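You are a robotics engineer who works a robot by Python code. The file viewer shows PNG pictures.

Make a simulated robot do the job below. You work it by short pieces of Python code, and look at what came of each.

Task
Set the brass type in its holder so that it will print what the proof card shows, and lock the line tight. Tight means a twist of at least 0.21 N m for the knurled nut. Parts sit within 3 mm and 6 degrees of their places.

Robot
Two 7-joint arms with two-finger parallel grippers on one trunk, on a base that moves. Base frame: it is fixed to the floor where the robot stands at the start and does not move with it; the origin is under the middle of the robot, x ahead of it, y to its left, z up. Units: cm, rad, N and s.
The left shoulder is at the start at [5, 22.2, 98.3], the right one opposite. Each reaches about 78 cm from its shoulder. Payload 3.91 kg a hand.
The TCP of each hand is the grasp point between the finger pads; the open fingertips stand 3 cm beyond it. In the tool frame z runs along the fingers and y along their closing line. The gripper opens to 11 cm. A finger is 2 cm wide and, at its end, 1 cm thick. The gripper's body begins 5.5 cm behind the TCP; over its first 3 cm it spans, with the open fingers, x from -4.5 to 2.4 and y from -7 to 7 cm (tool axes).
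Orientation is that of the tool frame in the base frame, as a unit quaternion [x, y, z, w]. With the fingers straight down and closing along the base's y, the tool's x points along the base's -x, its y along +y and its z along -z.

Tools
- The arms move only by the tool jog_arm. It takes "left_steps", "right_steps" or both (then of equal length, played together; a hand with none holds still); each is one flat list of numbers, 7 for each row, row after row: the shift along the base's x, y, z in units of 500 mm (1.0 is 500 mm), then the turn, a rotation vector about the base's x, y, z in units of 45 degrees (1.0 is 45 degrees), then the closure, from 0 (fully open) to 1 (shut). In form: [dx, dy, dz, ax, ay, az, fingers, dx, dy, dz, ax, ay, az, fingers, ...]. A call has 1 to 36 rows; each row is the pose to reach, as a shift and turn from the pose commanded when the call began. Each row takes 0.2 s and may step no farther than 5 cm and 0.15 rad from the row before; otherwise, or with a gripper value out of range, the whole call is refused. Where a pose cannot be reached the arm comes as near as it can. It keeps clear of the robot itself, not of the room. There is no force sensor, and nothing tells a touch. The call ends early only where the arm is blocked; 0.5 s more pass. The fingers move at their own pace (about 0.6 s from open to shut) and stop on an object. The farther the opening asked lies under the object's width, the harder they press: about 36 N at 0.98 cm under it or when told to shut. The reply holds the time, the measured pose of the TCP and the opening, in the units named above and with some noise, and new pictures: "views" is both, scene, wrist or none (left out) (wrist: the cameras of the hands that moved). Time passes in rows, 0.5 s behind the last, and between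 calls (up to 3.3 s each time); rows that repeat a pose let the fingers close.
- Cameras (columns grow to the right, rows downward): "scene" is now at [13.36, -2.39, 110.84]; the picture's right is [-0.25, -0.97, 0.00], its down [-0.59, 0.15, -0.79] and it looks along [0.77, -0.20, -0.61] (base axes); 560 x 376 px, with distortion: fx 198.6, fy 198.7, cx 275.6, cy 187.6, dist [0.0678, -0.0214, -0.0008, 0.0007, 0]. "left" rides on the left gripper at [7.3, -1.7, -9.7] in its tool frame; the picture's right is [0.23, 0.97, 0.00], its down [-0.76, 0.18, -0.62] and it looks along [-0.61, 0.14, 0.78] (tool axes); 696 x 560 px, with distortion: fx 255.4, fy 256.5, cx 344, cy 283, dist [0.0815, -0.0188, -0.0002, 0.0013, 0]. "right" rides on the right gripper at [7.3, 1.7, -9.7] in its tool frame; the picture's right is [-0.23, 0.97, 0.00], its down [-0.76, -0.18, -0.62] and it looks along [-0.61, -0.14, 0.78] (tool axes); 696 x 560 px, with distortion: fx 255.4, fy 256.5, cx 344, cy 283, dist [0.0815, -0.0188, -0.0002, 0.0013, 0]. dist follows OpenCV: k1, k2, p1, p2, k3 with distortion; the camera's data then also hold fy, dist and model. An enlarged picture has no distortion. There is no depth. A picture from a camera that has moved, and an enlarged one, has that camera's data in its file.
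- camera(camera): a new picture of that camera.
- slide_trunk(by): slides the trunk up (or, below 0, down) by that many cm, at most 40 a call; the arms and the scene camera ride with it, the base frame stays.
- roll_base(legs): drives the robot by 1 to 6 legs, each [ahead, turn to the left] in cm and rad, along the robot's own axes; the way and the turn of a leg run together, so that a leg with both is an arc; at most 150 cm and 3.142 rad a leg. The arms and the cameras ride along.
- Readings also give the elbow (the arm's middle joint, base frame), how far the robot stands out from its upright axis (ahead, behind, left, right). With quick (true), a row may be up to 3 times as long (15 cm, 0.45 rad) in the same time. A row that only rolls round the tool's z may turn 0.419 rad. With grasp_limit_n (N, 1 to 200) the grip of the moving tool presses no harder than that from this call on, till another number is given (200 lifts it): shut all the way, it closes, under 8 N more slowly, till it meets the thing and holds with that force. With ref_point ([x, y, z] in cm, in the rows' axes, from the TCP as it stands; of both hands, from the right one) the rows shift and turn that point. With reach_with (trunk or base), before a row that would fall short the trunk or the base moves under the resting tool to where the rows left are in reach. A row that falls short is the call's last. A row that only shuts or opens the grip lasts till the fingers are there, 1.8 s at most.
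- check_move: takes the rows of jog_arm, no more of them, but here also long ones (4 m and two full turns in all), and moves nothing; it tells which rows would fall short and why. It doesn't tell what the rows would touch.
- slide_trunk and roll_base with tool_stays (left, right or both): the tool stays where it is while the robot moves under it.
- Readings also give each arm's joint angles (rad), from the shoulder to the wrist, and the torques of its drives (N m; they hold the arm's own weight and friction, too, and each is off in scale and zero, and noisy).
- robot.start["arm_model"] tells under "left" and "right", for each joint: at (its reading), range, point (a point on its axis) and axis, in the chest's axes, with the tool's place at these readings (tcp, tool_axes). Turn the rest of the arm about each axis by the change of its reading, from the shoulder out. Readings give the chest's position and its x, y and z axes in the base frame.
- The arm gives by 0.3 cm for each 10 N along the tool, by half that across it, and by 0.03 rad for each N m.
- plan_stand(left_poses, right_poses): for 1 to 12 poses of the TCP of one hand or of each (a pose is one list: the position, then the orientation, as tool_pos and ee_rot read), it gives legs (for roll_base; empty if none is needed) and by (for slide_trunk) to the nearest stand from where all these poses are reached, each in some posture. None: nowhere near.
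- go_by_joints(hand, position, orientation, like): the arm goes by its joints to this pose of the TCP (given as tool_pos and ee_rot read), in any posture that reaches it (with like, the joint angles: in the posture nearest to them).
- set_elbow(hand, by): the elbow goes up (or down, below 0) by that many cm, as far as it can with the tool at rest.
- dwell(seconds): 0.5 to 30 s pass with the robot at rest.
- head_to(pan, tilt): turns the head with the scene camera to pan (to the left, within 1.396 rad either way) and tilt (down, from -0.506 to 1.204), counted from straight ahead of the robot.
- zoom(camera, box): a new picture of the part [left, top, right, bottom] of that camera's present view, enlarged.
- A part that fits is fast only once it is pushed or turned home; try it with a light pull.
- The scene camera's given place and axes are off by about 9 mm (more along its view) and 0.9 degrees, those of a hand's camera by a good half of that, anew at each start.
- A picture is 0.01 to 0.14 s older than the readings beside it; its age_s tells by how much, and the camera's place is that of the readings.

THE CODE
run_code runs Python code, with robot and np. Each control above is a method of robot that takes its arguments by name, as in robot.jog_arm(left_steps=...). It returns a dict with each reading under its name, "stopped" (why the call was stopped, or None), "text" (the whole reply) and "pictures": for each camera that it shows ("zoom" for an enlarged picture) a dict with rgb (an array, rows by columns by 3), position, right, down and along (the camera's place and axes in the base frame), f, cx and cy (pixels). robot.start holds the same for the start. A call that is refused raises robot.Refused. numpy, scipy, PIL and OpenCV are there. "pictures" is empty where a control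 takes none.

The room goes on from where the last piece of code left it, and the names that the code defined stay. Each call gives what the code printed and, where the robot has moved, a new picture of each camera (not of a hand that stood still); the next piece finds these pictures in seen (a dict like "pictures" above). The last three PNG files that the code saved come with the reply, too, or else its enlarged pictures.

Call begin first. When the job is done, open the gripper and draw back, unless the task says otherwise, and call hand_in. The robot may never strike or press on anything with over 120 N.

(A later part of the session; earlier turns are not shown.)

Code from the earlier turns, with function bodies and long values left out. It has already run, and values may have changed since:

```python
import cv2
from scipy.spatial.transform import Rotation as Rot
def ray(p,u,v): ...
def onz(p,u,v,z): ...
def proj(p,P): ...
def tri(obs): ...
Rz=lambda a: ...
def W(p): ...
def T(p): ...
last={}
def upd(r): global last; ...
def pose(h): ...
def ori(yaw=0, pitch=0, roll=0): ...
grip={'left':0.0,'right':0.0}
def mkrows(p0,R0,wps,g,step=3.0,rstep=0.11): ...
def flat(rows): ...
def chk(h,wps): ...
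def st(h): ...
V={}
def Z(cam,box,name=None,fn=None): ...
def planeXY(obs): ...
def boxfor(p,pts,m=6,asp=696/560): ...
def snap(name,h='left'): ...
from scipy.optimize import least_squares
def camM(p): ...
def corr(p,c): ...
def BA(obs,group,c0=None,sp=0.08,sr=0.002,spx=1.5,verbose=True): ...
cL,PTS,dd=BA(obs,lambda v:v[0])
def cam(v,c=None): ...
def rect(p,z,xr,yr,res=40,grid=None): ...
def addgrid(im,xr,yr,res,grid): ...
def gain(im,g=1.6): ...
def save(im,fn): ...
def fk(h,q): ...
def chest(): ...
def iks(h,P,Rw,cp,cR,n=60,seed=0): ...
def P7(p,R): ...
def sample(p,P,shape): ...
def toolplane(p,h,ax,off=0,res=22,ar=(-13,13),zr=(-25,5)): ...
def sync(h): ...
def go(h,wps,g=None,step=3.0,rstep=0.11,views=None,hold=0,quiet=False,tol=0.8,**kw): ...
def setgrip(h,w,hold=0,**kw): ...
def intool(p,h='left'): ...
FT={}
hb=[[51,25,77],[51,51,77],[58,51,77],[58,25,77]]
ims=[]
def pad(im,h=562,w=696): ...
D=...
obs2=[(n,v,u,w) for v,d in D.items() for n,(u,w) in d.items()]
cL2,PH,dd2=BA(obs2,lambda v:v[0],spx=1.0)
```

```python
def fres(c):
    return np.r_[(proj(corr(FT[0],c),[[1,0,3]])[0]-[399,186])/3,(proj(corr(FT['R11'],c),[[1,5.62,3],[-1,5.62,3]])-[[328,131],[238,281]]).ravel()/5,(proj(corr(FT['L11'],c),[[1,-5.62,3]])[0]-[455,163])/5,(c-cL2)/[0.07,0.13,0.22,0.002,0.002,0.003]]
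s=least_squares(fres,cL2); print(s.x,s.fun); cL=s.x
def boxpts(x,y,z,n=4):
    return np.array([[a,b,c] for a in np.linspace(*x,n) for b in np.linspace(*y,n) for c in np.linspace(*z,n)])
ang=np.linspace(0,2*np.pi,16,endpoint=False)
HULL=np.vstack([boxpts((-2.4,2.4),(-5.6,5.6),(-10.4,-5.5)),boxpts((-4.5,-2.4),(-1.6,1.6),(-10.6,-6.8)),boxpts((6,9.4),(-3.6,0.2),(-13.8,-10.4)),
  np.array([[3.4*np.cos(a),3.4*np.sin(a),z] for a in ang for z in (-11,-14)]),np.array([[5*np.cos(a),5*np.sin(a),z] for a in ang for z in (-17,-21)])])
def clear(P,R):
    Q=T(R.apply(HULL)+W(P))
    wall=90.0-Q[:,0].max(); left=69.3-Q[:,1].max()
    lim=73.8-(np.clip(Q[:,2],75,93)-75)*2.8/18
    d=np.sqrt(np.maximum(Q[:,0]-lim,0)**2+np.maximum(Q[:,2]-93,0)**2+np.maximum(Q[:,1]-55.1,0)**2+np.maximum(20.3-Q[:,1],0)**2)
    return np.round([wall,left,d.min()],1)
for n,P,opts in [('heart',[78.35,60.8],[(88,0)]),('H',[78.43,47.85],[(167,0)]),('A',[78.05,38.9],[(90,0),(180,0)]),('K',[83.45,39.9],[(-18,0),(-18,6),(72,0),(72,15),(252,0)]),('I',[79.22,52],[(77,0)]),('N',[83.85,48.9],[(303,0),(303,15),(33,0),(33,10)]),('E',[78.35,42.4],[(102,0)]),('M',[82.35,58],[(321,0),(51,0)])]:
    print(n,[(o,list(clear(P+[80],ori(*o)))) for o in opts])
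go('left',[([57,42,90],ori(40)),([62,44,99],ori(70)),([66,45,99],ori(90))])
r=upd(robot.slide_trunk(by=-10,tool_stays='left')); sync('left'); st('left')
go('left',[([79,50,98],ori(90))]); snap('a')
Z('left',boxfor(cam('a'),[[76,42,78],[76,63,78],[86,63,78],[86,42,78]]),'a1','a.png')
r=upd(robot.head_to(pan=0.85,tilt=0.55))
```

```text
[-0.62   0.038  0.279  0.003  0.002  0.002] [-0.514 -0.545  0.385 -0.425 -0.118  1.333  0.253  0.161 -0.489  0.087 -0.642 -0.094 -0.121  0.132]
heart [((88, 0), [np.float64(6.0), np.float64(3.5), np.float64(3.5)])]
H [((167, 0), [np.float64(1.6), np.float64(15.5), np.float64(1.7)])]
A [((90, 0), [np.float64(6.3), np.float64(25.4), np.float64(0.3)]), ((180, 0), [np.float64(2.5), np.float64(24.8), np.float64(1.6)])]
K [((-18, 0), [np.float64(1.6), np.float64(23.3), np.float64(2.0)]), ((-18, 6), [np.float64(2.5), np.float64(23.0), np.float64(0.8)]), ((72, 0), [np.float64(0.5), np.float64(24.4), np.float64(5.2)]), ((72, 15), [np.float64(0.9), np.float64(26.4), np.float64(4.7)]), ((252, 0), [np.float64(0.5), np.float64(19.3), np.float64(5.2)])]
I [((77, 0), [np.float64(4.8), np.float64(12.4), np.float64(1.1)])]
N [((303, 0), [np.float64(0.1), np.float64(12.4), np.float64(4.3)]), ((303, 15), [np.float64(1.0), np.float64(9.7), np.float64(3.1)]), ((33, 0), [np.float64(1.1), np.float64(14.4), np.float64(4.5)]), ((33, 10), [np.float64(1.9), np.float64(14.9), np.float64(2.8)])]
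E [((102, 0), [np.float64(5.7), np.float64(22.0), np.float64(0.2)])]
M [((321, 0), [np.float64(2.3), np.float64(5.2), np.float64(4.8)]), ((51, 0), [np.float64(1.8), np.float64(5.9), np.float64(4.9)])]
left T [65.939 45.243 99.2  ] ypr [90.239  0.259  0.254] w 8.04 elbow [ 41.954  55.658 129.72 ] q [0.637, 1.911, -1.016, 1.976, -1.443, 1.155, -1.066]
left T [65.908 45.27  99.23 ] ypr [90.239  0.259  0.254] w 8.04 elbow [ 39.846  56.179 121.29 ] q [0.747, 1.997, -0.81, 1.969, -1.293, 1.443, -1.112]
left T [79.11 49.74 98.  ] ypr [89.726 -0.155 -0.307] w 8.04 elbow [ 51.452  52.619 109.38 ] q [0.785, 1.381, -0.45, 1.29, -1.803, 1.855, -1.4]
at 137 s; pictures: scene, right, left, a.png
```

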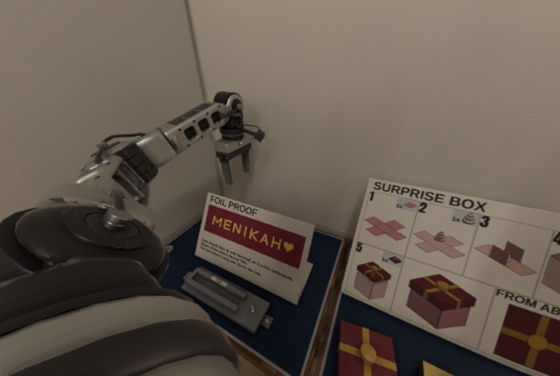

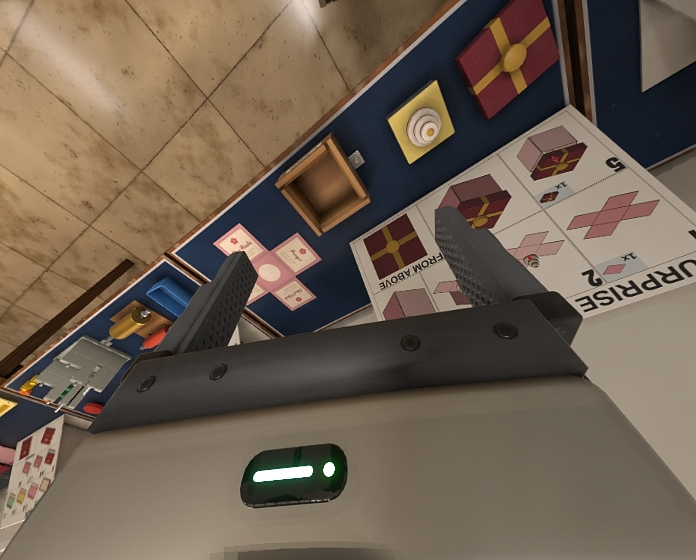

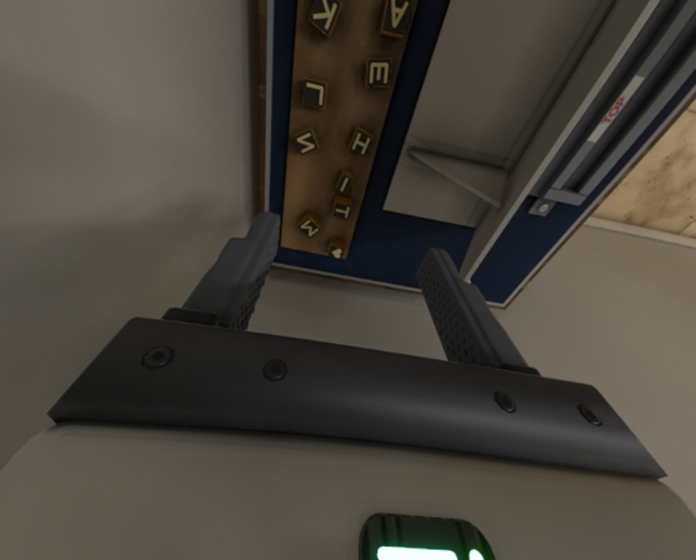

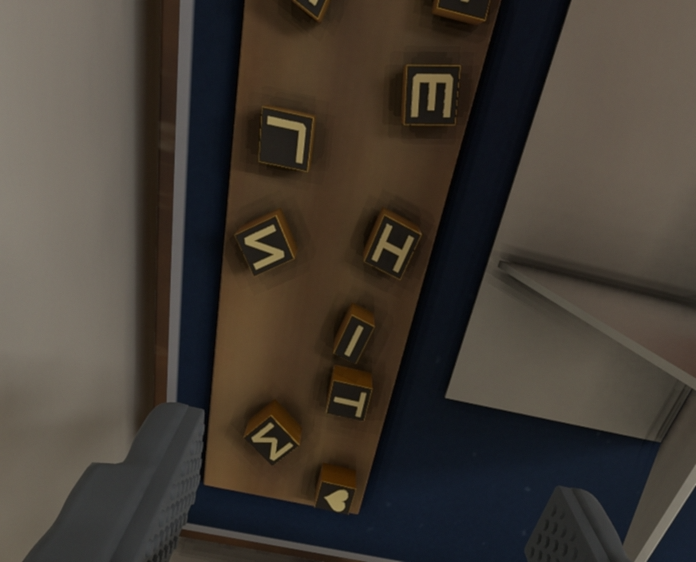

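```python
setgrip('left',4)
go('left',[([80,48,88],ori(90))]); snap('b'); Z('left',boxfor(cam('b'),[[76,40,78],[76,52,78],[86,52,78],[86,40,78]]),'b1')
go('left',[([80,54,88],ori(90))]); snap('c'); Z('left',boxfor(cam('c'),[[76,46,78],[76,57,78],[86,57,78],[86,46,78]]),'c1')
go('left',[([80,61,88],ori(90))]); snap('d'); Z('left',boxfor(cam('d'),[[76,53,78],[76,63,78],[86,63,78],[86,53,78]]),'d1')
best=[]
for z in np.arange(77.4,79,0.05):
    ims=[rect(cam(v),z,(76.5,85),(47,53.5),30).astype(float) for v in ('b1','c1')]
    m=[np.clip((i[...,2]-50)/30,0,1) for i in ims]
    best.append((round(float(np.var(m,0).sum())),round(float(z),2)))
print(sorted(best)[:4]); ZT=min(best)[1]
save(np.hstack([gain(V['b1']['rgb']),gain(V['c1']['rgb'])]),'a.png')
save(rect(cam('d1'),ZT,(76,85),(53,63),90,1),'b.png')
save(np.hstack([rect(cam(v),ZT,(76,86),(46,54),80,1) for v in ('b1','c1')]),'c.png')
```

```text
width 4.06
left T [79.988 47.782 87.91 ] ypr [89.727  0.255 -0.258] w 4.06 elbow [ 51.569  52.321 106.63 ] q [0.59, 1.326, -0.52, 1.29, -1.792, 1.59, -1.353]
left T [80.176 53.974 88.04 ] ypr [89.726 -0.105 -0.461] w 4.06 elbow [ 51.152  52.351 107.52 ] q [0.604, 1.349, -0.513, 1.093, -1.777, 1.569, -1.56]
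left T [80.08  60.812 87.89 ] ypr [89.624 -0.053 -0.359] w 4.06 elbow [ 52.741  51.541 106.93 ] q [0.75, 1.295, -0.531, 0.764, -1.88, 1.583, -1.841]
[(195, 77.9), (195, 77.95), (212, 77.85), (214, 78.0)]
at 140 s; pictures: scene, left, a.png, b.png, c.png
```

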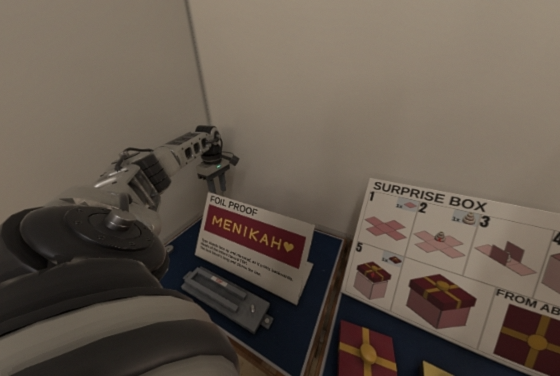

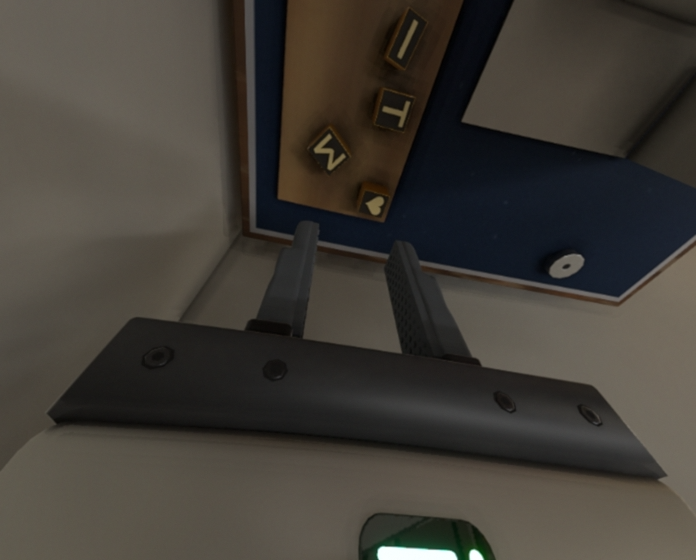

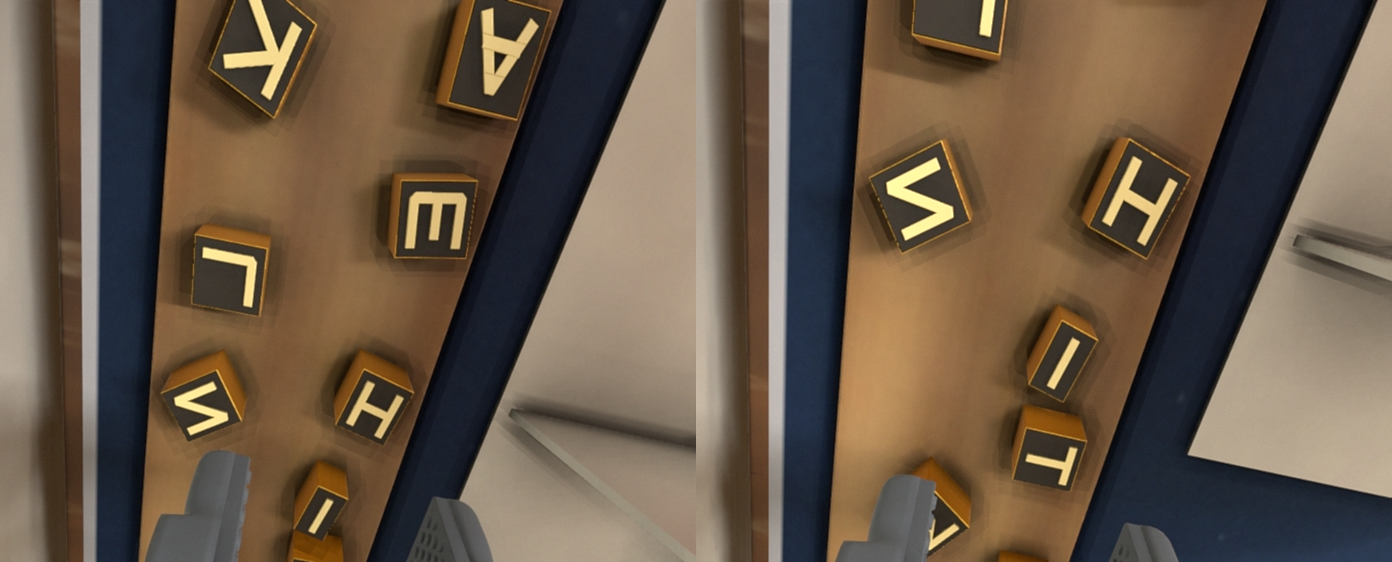

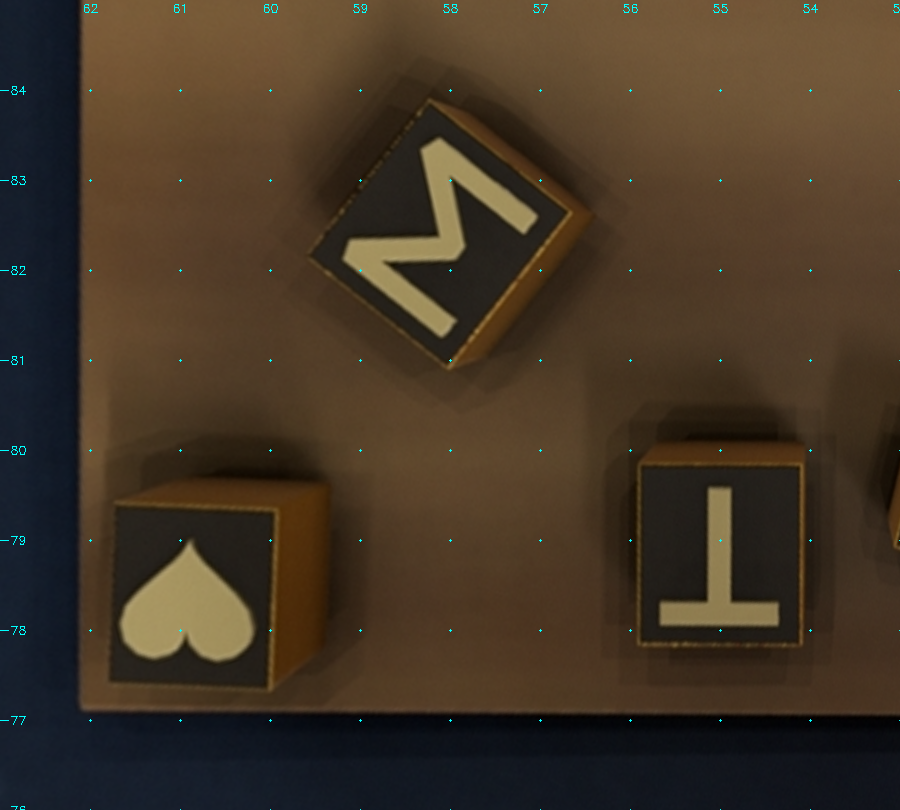

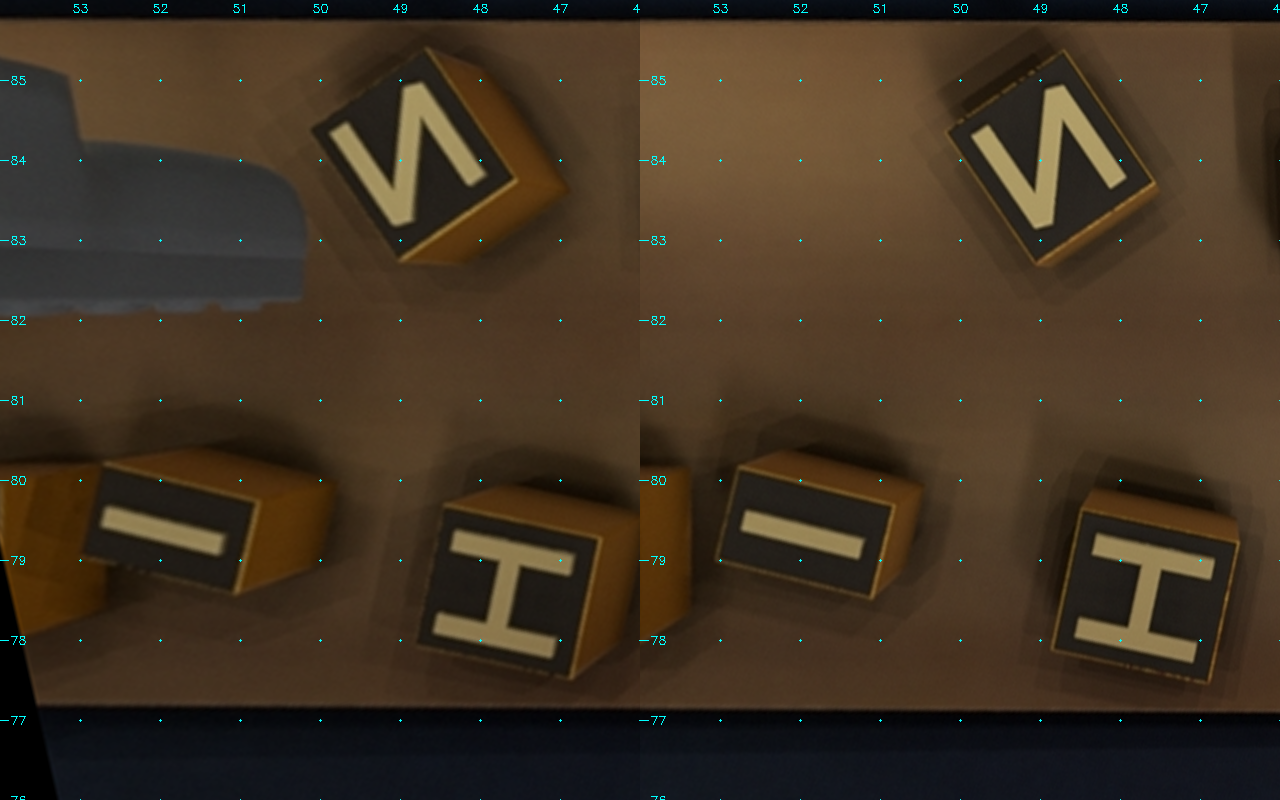

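```python
def px2T(u,v,xr,yr,res): return np.array([xr[1]-v/res,yr[1]-u/res])
def hgt(v,top,bot,xr,yr,res,z):
    o=T(cam(v)['position']); a=px2T(*top,xr,yr,res)-o[:2]; b=px2T(*bot,xr,yr,res)-o[:2]
    k=(a@b)/(a@a); return z-(o[2]-(o[2]-z)/k)
print(T(cam('d1')['position']))
print(hgt('d1',(279,508),(329,486),(76,85),(53,63),90,ZT))
print(hgt('b1',(260,500),(336,482),(76,86),(46,54),80,ZT),hgt('b1',(516,181),(571,189),(76,86),(46,54),80,ZT),hgt('b1',(400,262),(466,266),(76,86),(46,54),80,ZT))
print(T(onz(cam('A1'),666,258,75.7)),T(onz(cam('d'),386,223,75.7)),T(onz(cam('d'),386,223,76)))
print(planeXY([(cam('Lc'),285,80),(cam('Lc'),685,560),(cam('M0'),357,313),(cam('M0'),357,340),(cam('d'),238,239),(cam('d'),181,316),(cam('B'),247.1,270.4),(cam('B'),218,325)]))
Z('left',[340,165,410,235],'d2','a.png')
```

```text
[82.264 53.874 97.518]
1.9557066867991182
2.0222706356720437 2.130695779163176 2.1439063428668987
[76.402 63.04  75.7  ] [76.297 63.06  75.7  ] [76.379 62.934 76.   ]
(array([90.498, 69.493]), array([-0.078, -0.057, -0.141,  0.237, -0.121,  0.115, -0.046,  0.093]))
at 140 s; pictures: a.png
```

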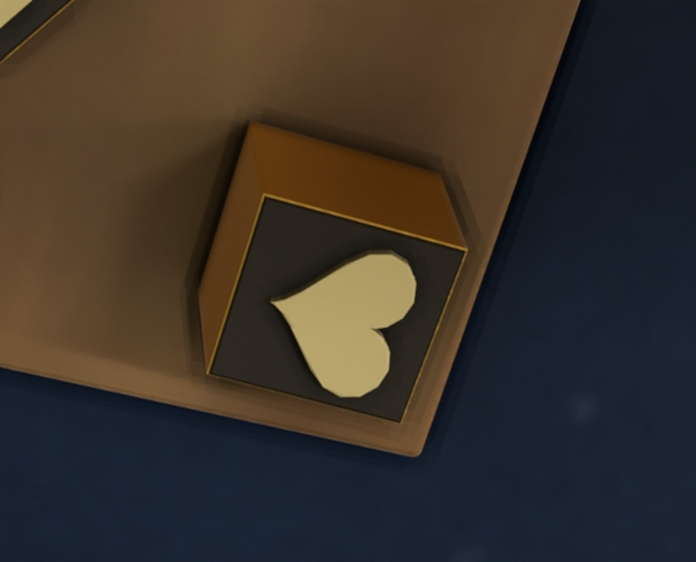

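```python
def fine(h,P,R,n=2,tol=0.07,**kw):
    go(h,[(P,R)],quiet=True,**kw)
    for i in range(n):
        p,Rm=pose(h); e=W(P)-p; ea=(R*Rm.inv()).as_rotvec()
        if np.abs(e).max()<tol and np.abs(ea).max()<0.005: break
        upd(robot.jog_arm(**{h+'_steps':[float(a) for a in np.r_[e/50,ea/(np.pi/4),grip[h]]]}))
    st(h)
def drawT(im,pts,xr,yr,res,col=(255,0,0),closed=True):
    q=np.array([[(yr[1]-p[1])*res,(xr[1]-p[0])*res] for p in pts]); cv2.polylines(im,[np.round(q*8).astype(np.int32)],closed,col,1,cv2.LINE_AA,3); return im
def rectpts(c,h,L,Wd):
    a=np.radians(h); u=np.array([np.cos(a),np.sin(a)]); v=np.array([-u[1],u[0]]); c=np.array(c[:2])
    return [c+s*u*L/2+t*v*Wd/2 for s,t in [(1,1),(1,-1),(-1,-1),(-1,1)]]
def top(c,z,half=3,res=110,fn='a.png',name='t',g=1.5,exp=None,fingers=True):
    p=corr(snap(name+'0'),cL); c=list(c[:2])
    q=Z('left',boxfor(p,[[c[0]+a,c[1]+b,z] for a in (-half,half) for b in (-half,half)],m=0),name)
    xr=(c[0]-half,c[0]+half); yr=(c[1]-half,c[1]+half)
    im=addgrid(gain(rect(cam(q),z,xr,yr,res),g),xr,yr,res,1)
    if fingers:
        P,R=pose('left'); w=last['left_gripper_width']/2
        for s in (-1,1):
            drawT(im,[T(P+R.apply([x,s*y,3])) for x,y in [(1,w),(1,w+1),(-1,w+1),(-1,w)]],xr,yr,res,(0,255,0))
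    if exp is not None: drawT(im,rectpts(*exp),xr,yr,res)
    if fn: save(np.hstack([im,cv2.resize(gain(q['rgb'],g),(int(q['rgb'].shape[1]*im.shape[0]/q['rgb'].shape[0]),im.shape[0]))]),fn)
    return im
setgrip('left',3.2,grasp_limit_n=12)
fine('left',[78.38,60.85,84],ori(87.9))
top([78.38,60.85],77.9,exp=([78.38,60.85],177.9,2.0,1.8));
```

```text
width 3.4
left T [78.302 60.93  84.03 ] ypr [87.83   0.05   0.103] w 3.2 elbow [ 50.884  52.738 106.68 ] q [0.525, 1.344, -0.52, 0.846, -1.73, 1.456, -1.833]
at 143 s; pictures: scene, left, a.png
```

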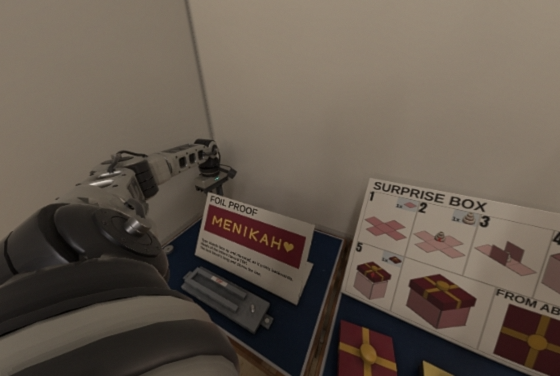

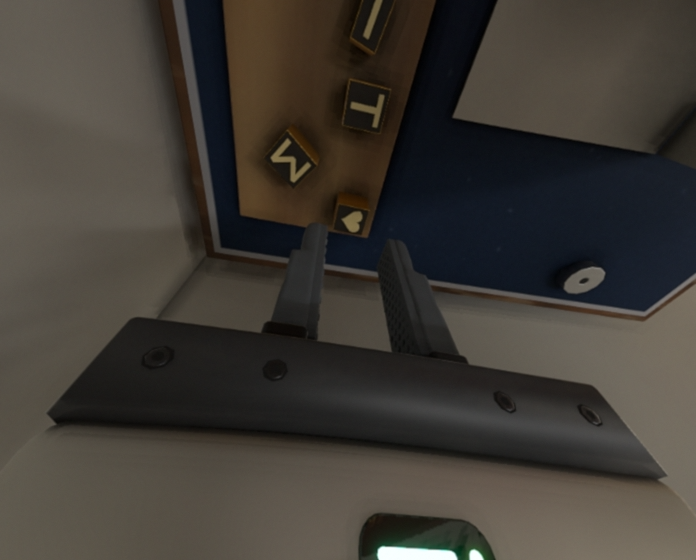

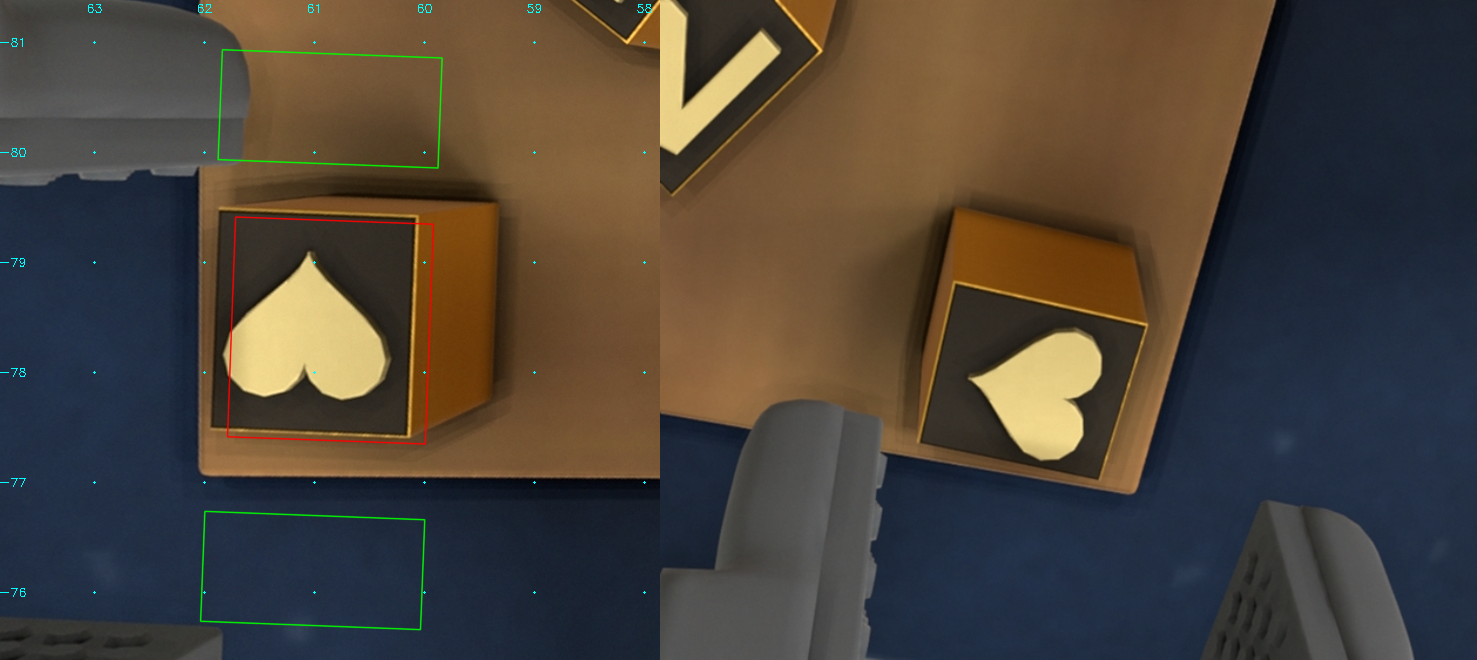

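```python
fine('left',[78.43,60.93,80.1],ori(87.9),step=1.5)
setgrip('left',0,hold=2,grasp_limit_n=12)
st('left')
def held(fn='a.png',name='h'):
    q=Z('left',[295,165,425,275],name); 
    if fn: save(gain(q['rgb'],1.6),fn)
    return intool(q)
hq=held('a.png')
go('left',[([78.43,60.93,84],ori(87.9))],step=1.5)
hq=held('b.png')
```

```text
left T [78.315 61.013 79.96 ] ypr [87.83   0.05   0.103] w 3.2 elbow [ 51.719  51.503 104.7  ] q [0.531, 1.262, -0.543, 0.747, -1.761, 1.386, -1.878]
width 1.91
left T [78.407 60.648 80.03 ] ypr [87.829 -0.2   -0.412] w 1.91 elbow [ 51.418  51.457 104.79 ] q [0.511, 1.271, -0.536, 0.763, -1.745, 1.374, -1.871]
left T [78.38  60.838 83.92 ] ypr [87.83  -0.097 -0.463] w 1.91 elbow [ 50.827  52.474 106.55 ] q [0.527, 1.342, -0.525, 0.843, -1.723, 1.442, -1.833]
at 148 s; pictures: scene, left, a.png, b.png
```

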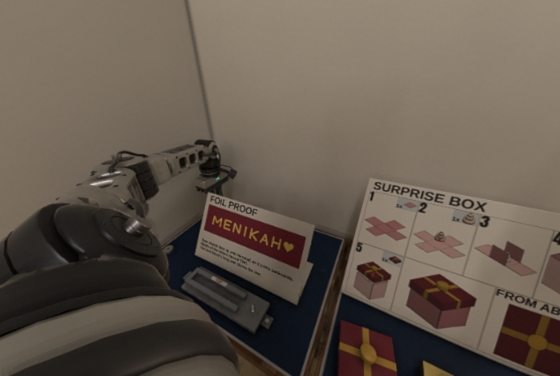

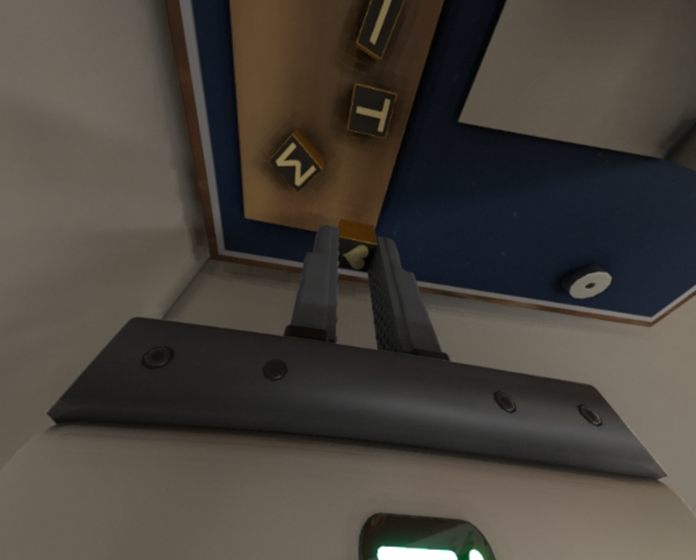

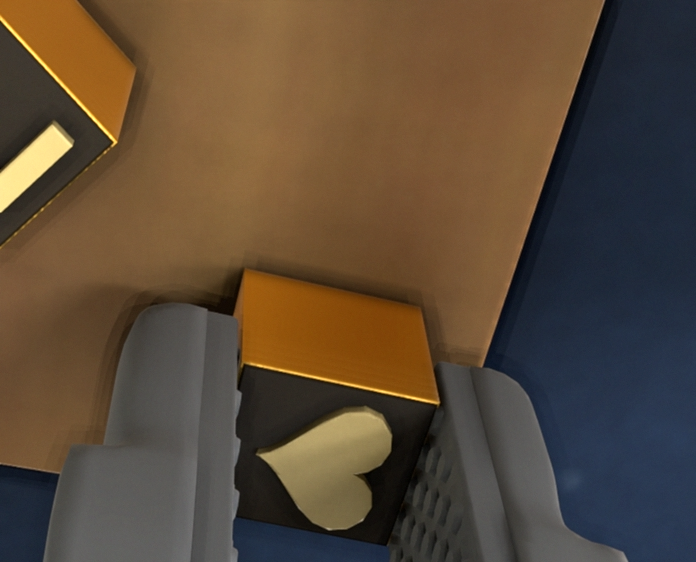

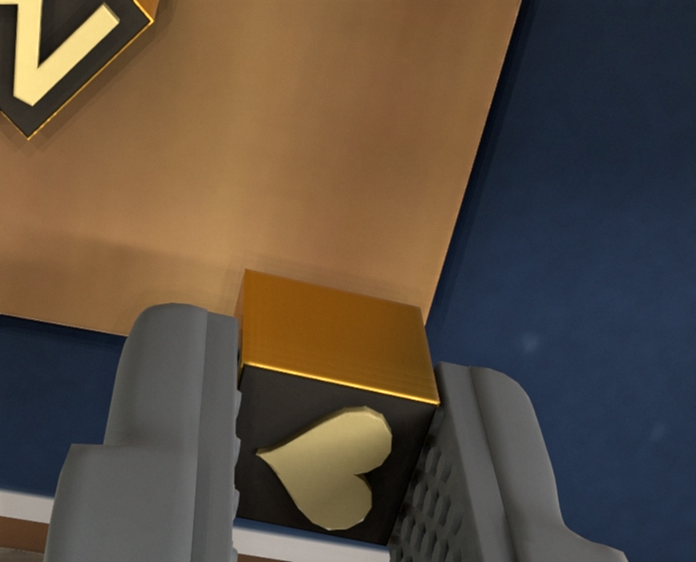

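```python
def fitheld(q,pts,Lx,Ly=2.0,H=None):
    # pts: dict name->(u,v); names t/b + n/f (near=+x) + l/r (l=-y)
    q=corr(q,cL)
    def f(x):
        R=Rot.from_rotvec([0,x[4],x[5]]); r=[]
        for n,uv in pts.items():
            L=np.array([Lx/2*(1 if n[1]=='n' else -1),Ly/2*(-1 if n[2]=='l' else 1),0 if n[0]=='t' else x[3]])
            r+=list(proj(q,x[:3]+R.apply(L))[0]-uv)
        return np.r_[r,x[4]/0.02,x[5]/0.02,(x[3]-2.2)/0.1]
    s=least_squares(f,[0,0,2.2,2.2,0,0]); print('top centre',s.x[:3],'H',round(s.x[3],3),'tilt,yaw deg',np.degrees(s.x[4:]),'res',np.round(s.fun[:-3],1)); return s.x
HX=fitheld(hq,dict(tnl=(243,364),tnr=(439,404),tfr=(386,545),bnl=(246,269),bnr=(421,307)),1.8)
def trunk(z):
    d=z-last['chest position'][2]
    if abs(d)>0.7:
        upd(robot.slide_trunk(by=float(d),tool_stays='left')); sync('left')
go('left',[([78.4,59,90],ori(88)),([78,56,100],ori(88)),([68,48,100],ori(130))],step=2.5)
trunk(122)
go('left',[([64,46,100],ori(200)),([60,46,97],ori(270))],step=2.5)
go('left',[([56,46.5,90],ori(270)),([54.4,46.6,84],ori(270))],step=2.0)
snap('e')
Z('left',[280,100,450,275],'e1','a.png')
print(last['stands out'])
```

```text
top centre [-0.017 -0.104  2.237] H 2.098 tilt,yaw deg [1.042 0.316] res [ 0.1 -0.5 -0.3  0.6  1.   0.1 -0.1 -0.3 -0.8  0.2]
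left T [67.89  47.883 99.98 ] ypr [130.116  -0.012  -0.324] w 0.01 elbow [ 40.1    55.845 121.97 ] q [0.67, 1.998, -0.763, 1.841, -1.267, 1.438, -0.524]
left T [59.867 45.914 97.06 ] ypr [-90.119  -0.204   0.104] w 0.01 elbow [ 40.039  54.194 135.08 ] q [0.457, 2.128, -1.115, 2.164, -1.415, 0.833, 2.061]
left T [54.422 46.384 83.93 ] ypr [-90.119  -0.05    0.154] w 0.01 elbow [ 44.363  55.233 128.23 ] q [0.328, 1.864, -1.422, 2.098, -1.977, 0.513, 2.45]
[41.7, 29.3, 56.8, 46.4]
at 161 s; pictures: scene, right, left, a.png
```

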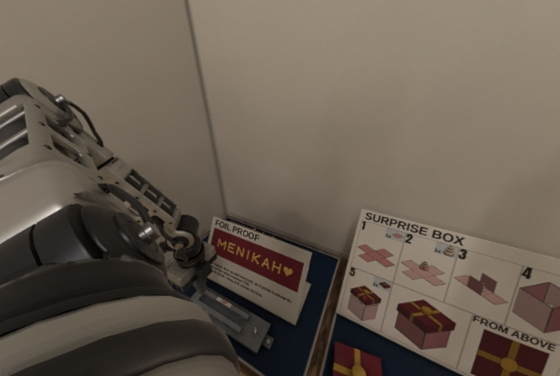

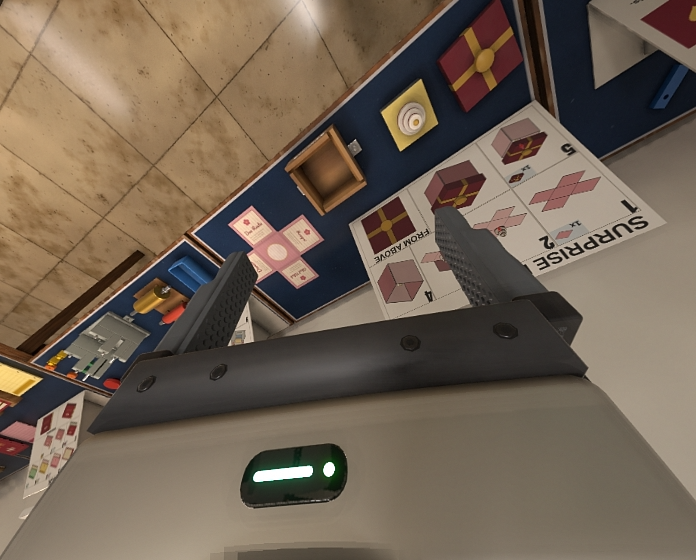

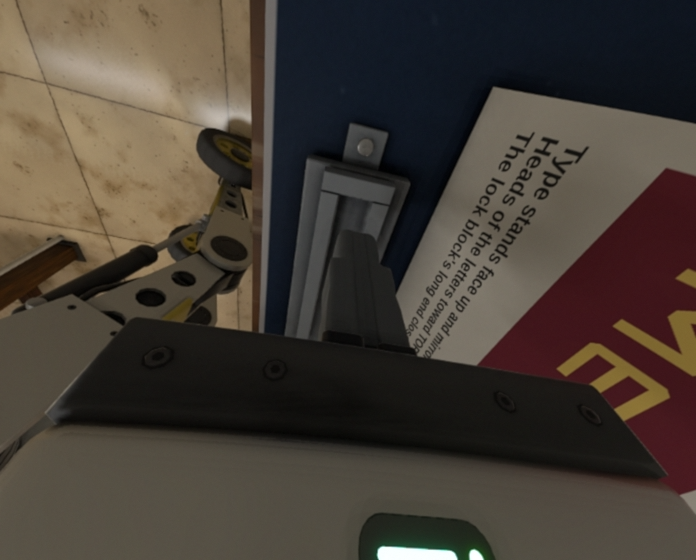

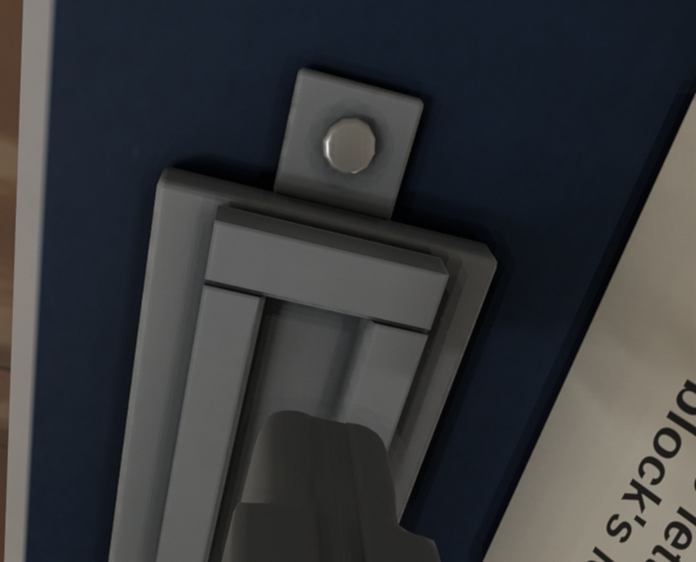

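```python
setgrip('left',9)
go('left',[([56,46,90],ori(270)),([60,46,98],ori(270)),([64,46,100],ori(200))],step=3)
go('left',[([70,48,100],ori(130)),([77,52,100],ori(90))],step=3)
snap('f')
Z('left',boxfor(cam('f'),[[72,42,76],[72,68,76],[89,68,76],[89,42,76]]),'f1','a.png')
```

```text
width 9.02
left T [ 63.943  45.882 100.08 ] ypr [-160.116   -0.097   -0.13 ] w 9.02 elbow [ 40.562  55.056 133.01 ] q [0.539, 2.044, -0.99, 2.042, -1.356, 1.054, 0.801]
left T [ 76.938  51.796 100.03 ] ypr [90.239 -0.206 -0.152] w 9.02 elbow [ 47.958  54.605 121.47 ] q [0.6, 1.559, -0.689, 1.353, -1.557, 1.478, -1.403]
at 170 s; pictures: scene, left, a.png
```

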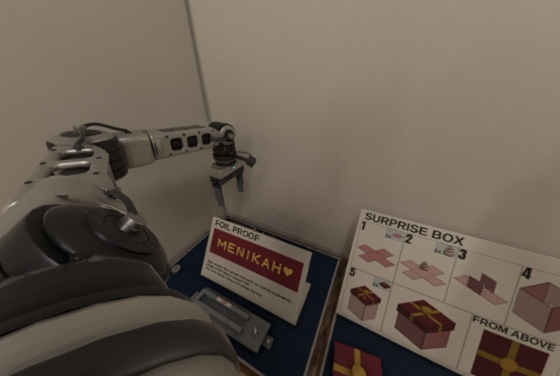

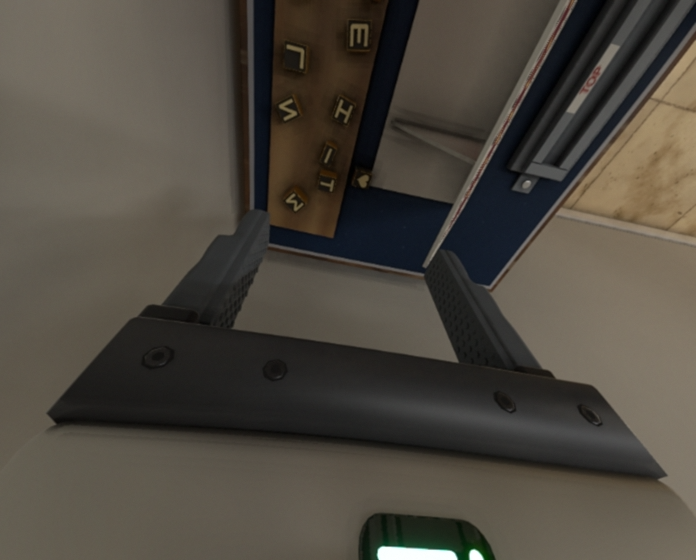

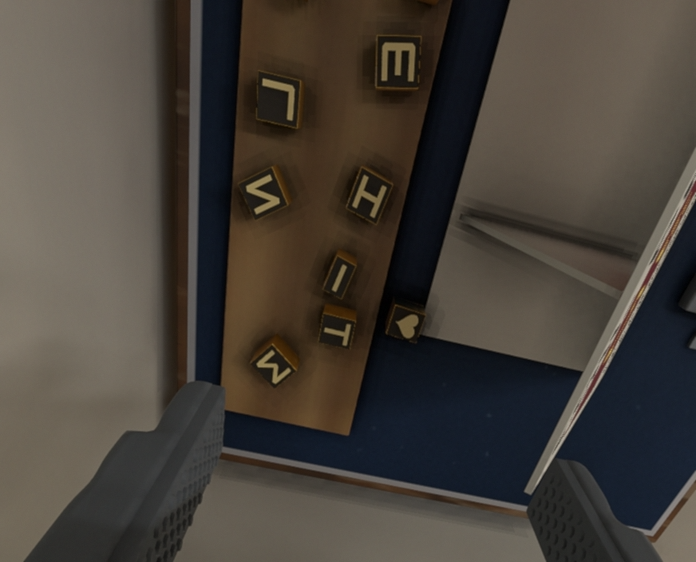

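```python
xr=(68,88);yr=(40,66)
save(np.hstack([addgrid(gain(rect(cam(v),77.5,xr,yr,28)),xr,yr,28,2) for v in ('a','f')]),'a.png')
print(proj(cam('f'),[W(PTS['cardTL']),W(PTS['footL'])]))
setgrip('left',4)
go('left',[([79,58,98],ori(90)),([79,60,90],ori(90))])
top([74.8,54.2],77.3,half=3.5,res=95,fn='b.png');
```

```text
[[426.07  268.185]
 [370.114 187.658]]
width 4.21
left T [79.171 59.954 89.99 ] ypr [89.983 -0.102  0.052] w 4.26 elbow [ 52.182  51.221 115.08 ] q [0.642, 1.271, -0.695, 0.744, -1.709, 1.375, -1.819]
at 175 s; pictures: scene, left, a.png, b.png
```

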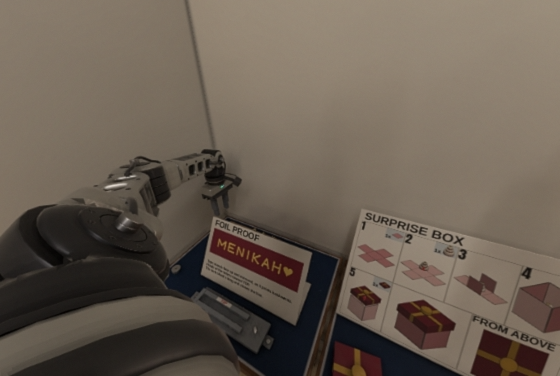

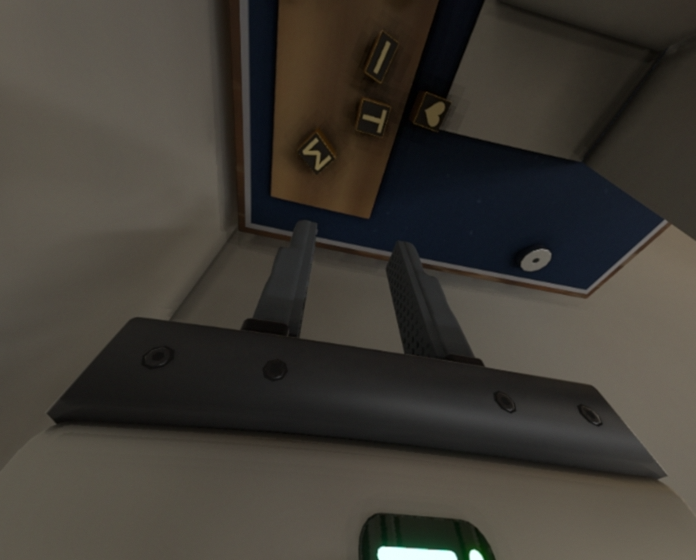

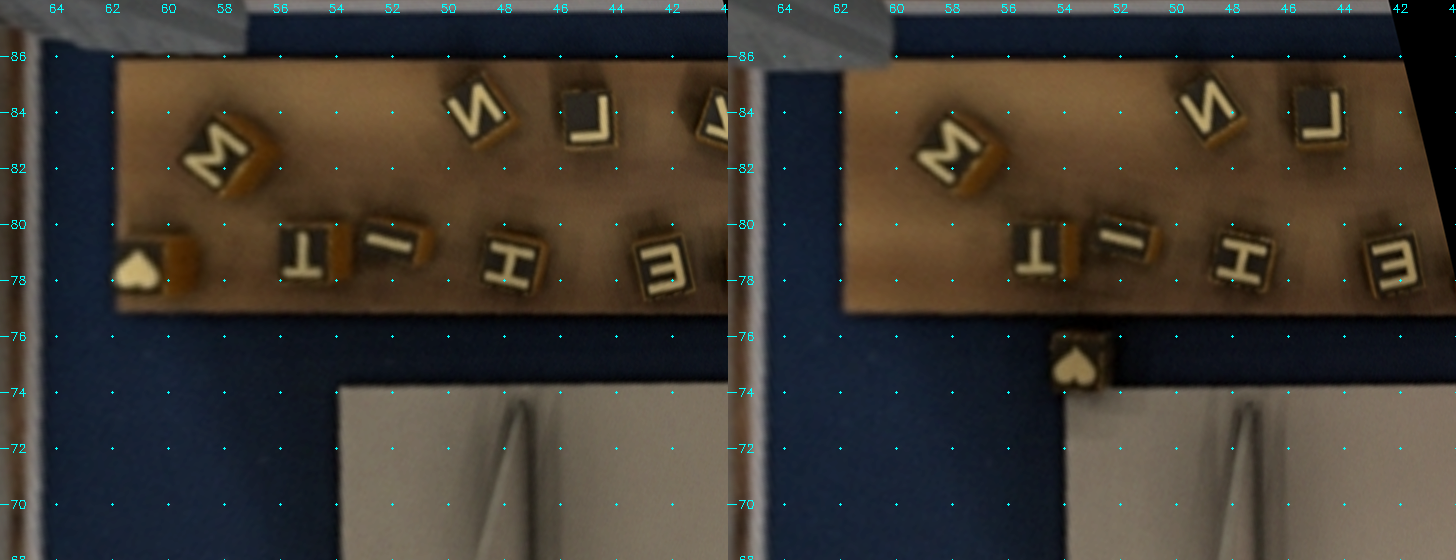

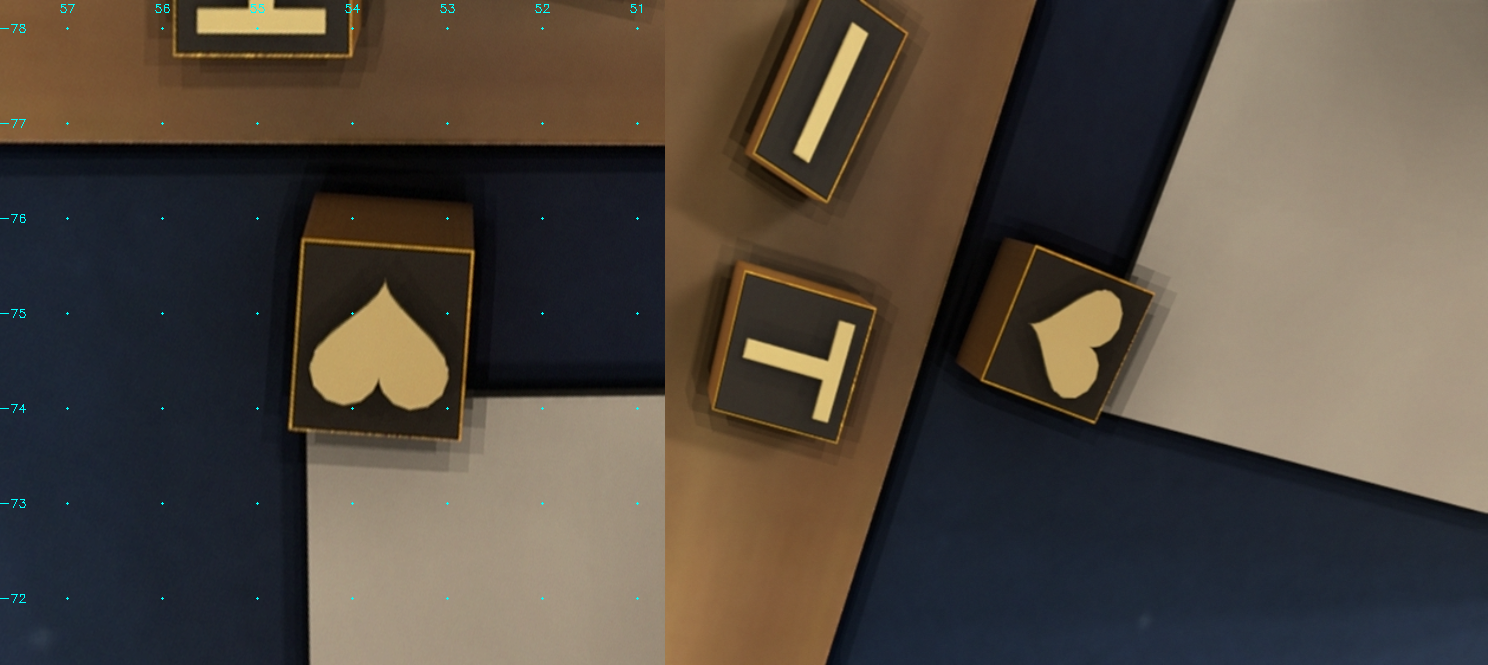

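```python
def tip2tcp(tip,R): return np.array(tip,float)-T(R.apply([0,0,3]))
Rg=ori(176.5,12); Pg=tip2tcp([74.65,53.68,75.95],Rg)
for dz in (0,3,6,10,15): print(dz,clear(Pg+[0.1*dz,0,dz],Rg))
print(chk('left',[([77,55,99],ori(90)),([76,54,99],Rg),(Pg+[0.6,0,6],Rg),(Pg,Rg)]))
setgrip('left',3.2,grasp_limit_n=30)
go('left',[([79,58,100],ori(90)),([75,54,100],ori(130)),([75.5,53.7,100],Rg)])
go('left',[(Pg+[1.2,0,12],Rg)],step=2)
fine('left',Pg+[0.4,0,4],Rg,step=2)
top([74.73,53.68],77.3,exp=([74.73,53.68],176.5,2.0,1.8));
```

```text
0 [ 2.5 10.   0.2]
3 [ 2.2 10.   0.9]
6 [ 1.9 10.   1.7]
10 [ 1.5 10.   4.1]
15 [ 1. 10.  8.]
every row is in reach
width 3.44
left T [ 75.28   53.484 100.   ] ypr [176.468  11.763   0.2  ] w 3.25 elbow [ 50.069  53.332 118.73 ] q [0.665, 1.431, -0.623, 1.18, -1.684, 1.777, 0.01]
left T [76.295 53.652 90.9  ] ypr [176.248  11.755   0.222] w 3.25 elbow [ 51.974  51.491 115.24 ] q [0.609, 1.283, -0.709, 1.0, -1.738, 1.583, -0.063]
left T [75.508 53.476 83.01 ] ypr [176.505  12.132  -0.16 ] w 3.25 elbow [ 52.65   49.386 111.68 ] q [0.553, 1.147, -0.75, 0.834, -1.773, 1.429, -0.124]
at 184 s; pictures: scene, left, a.png
```

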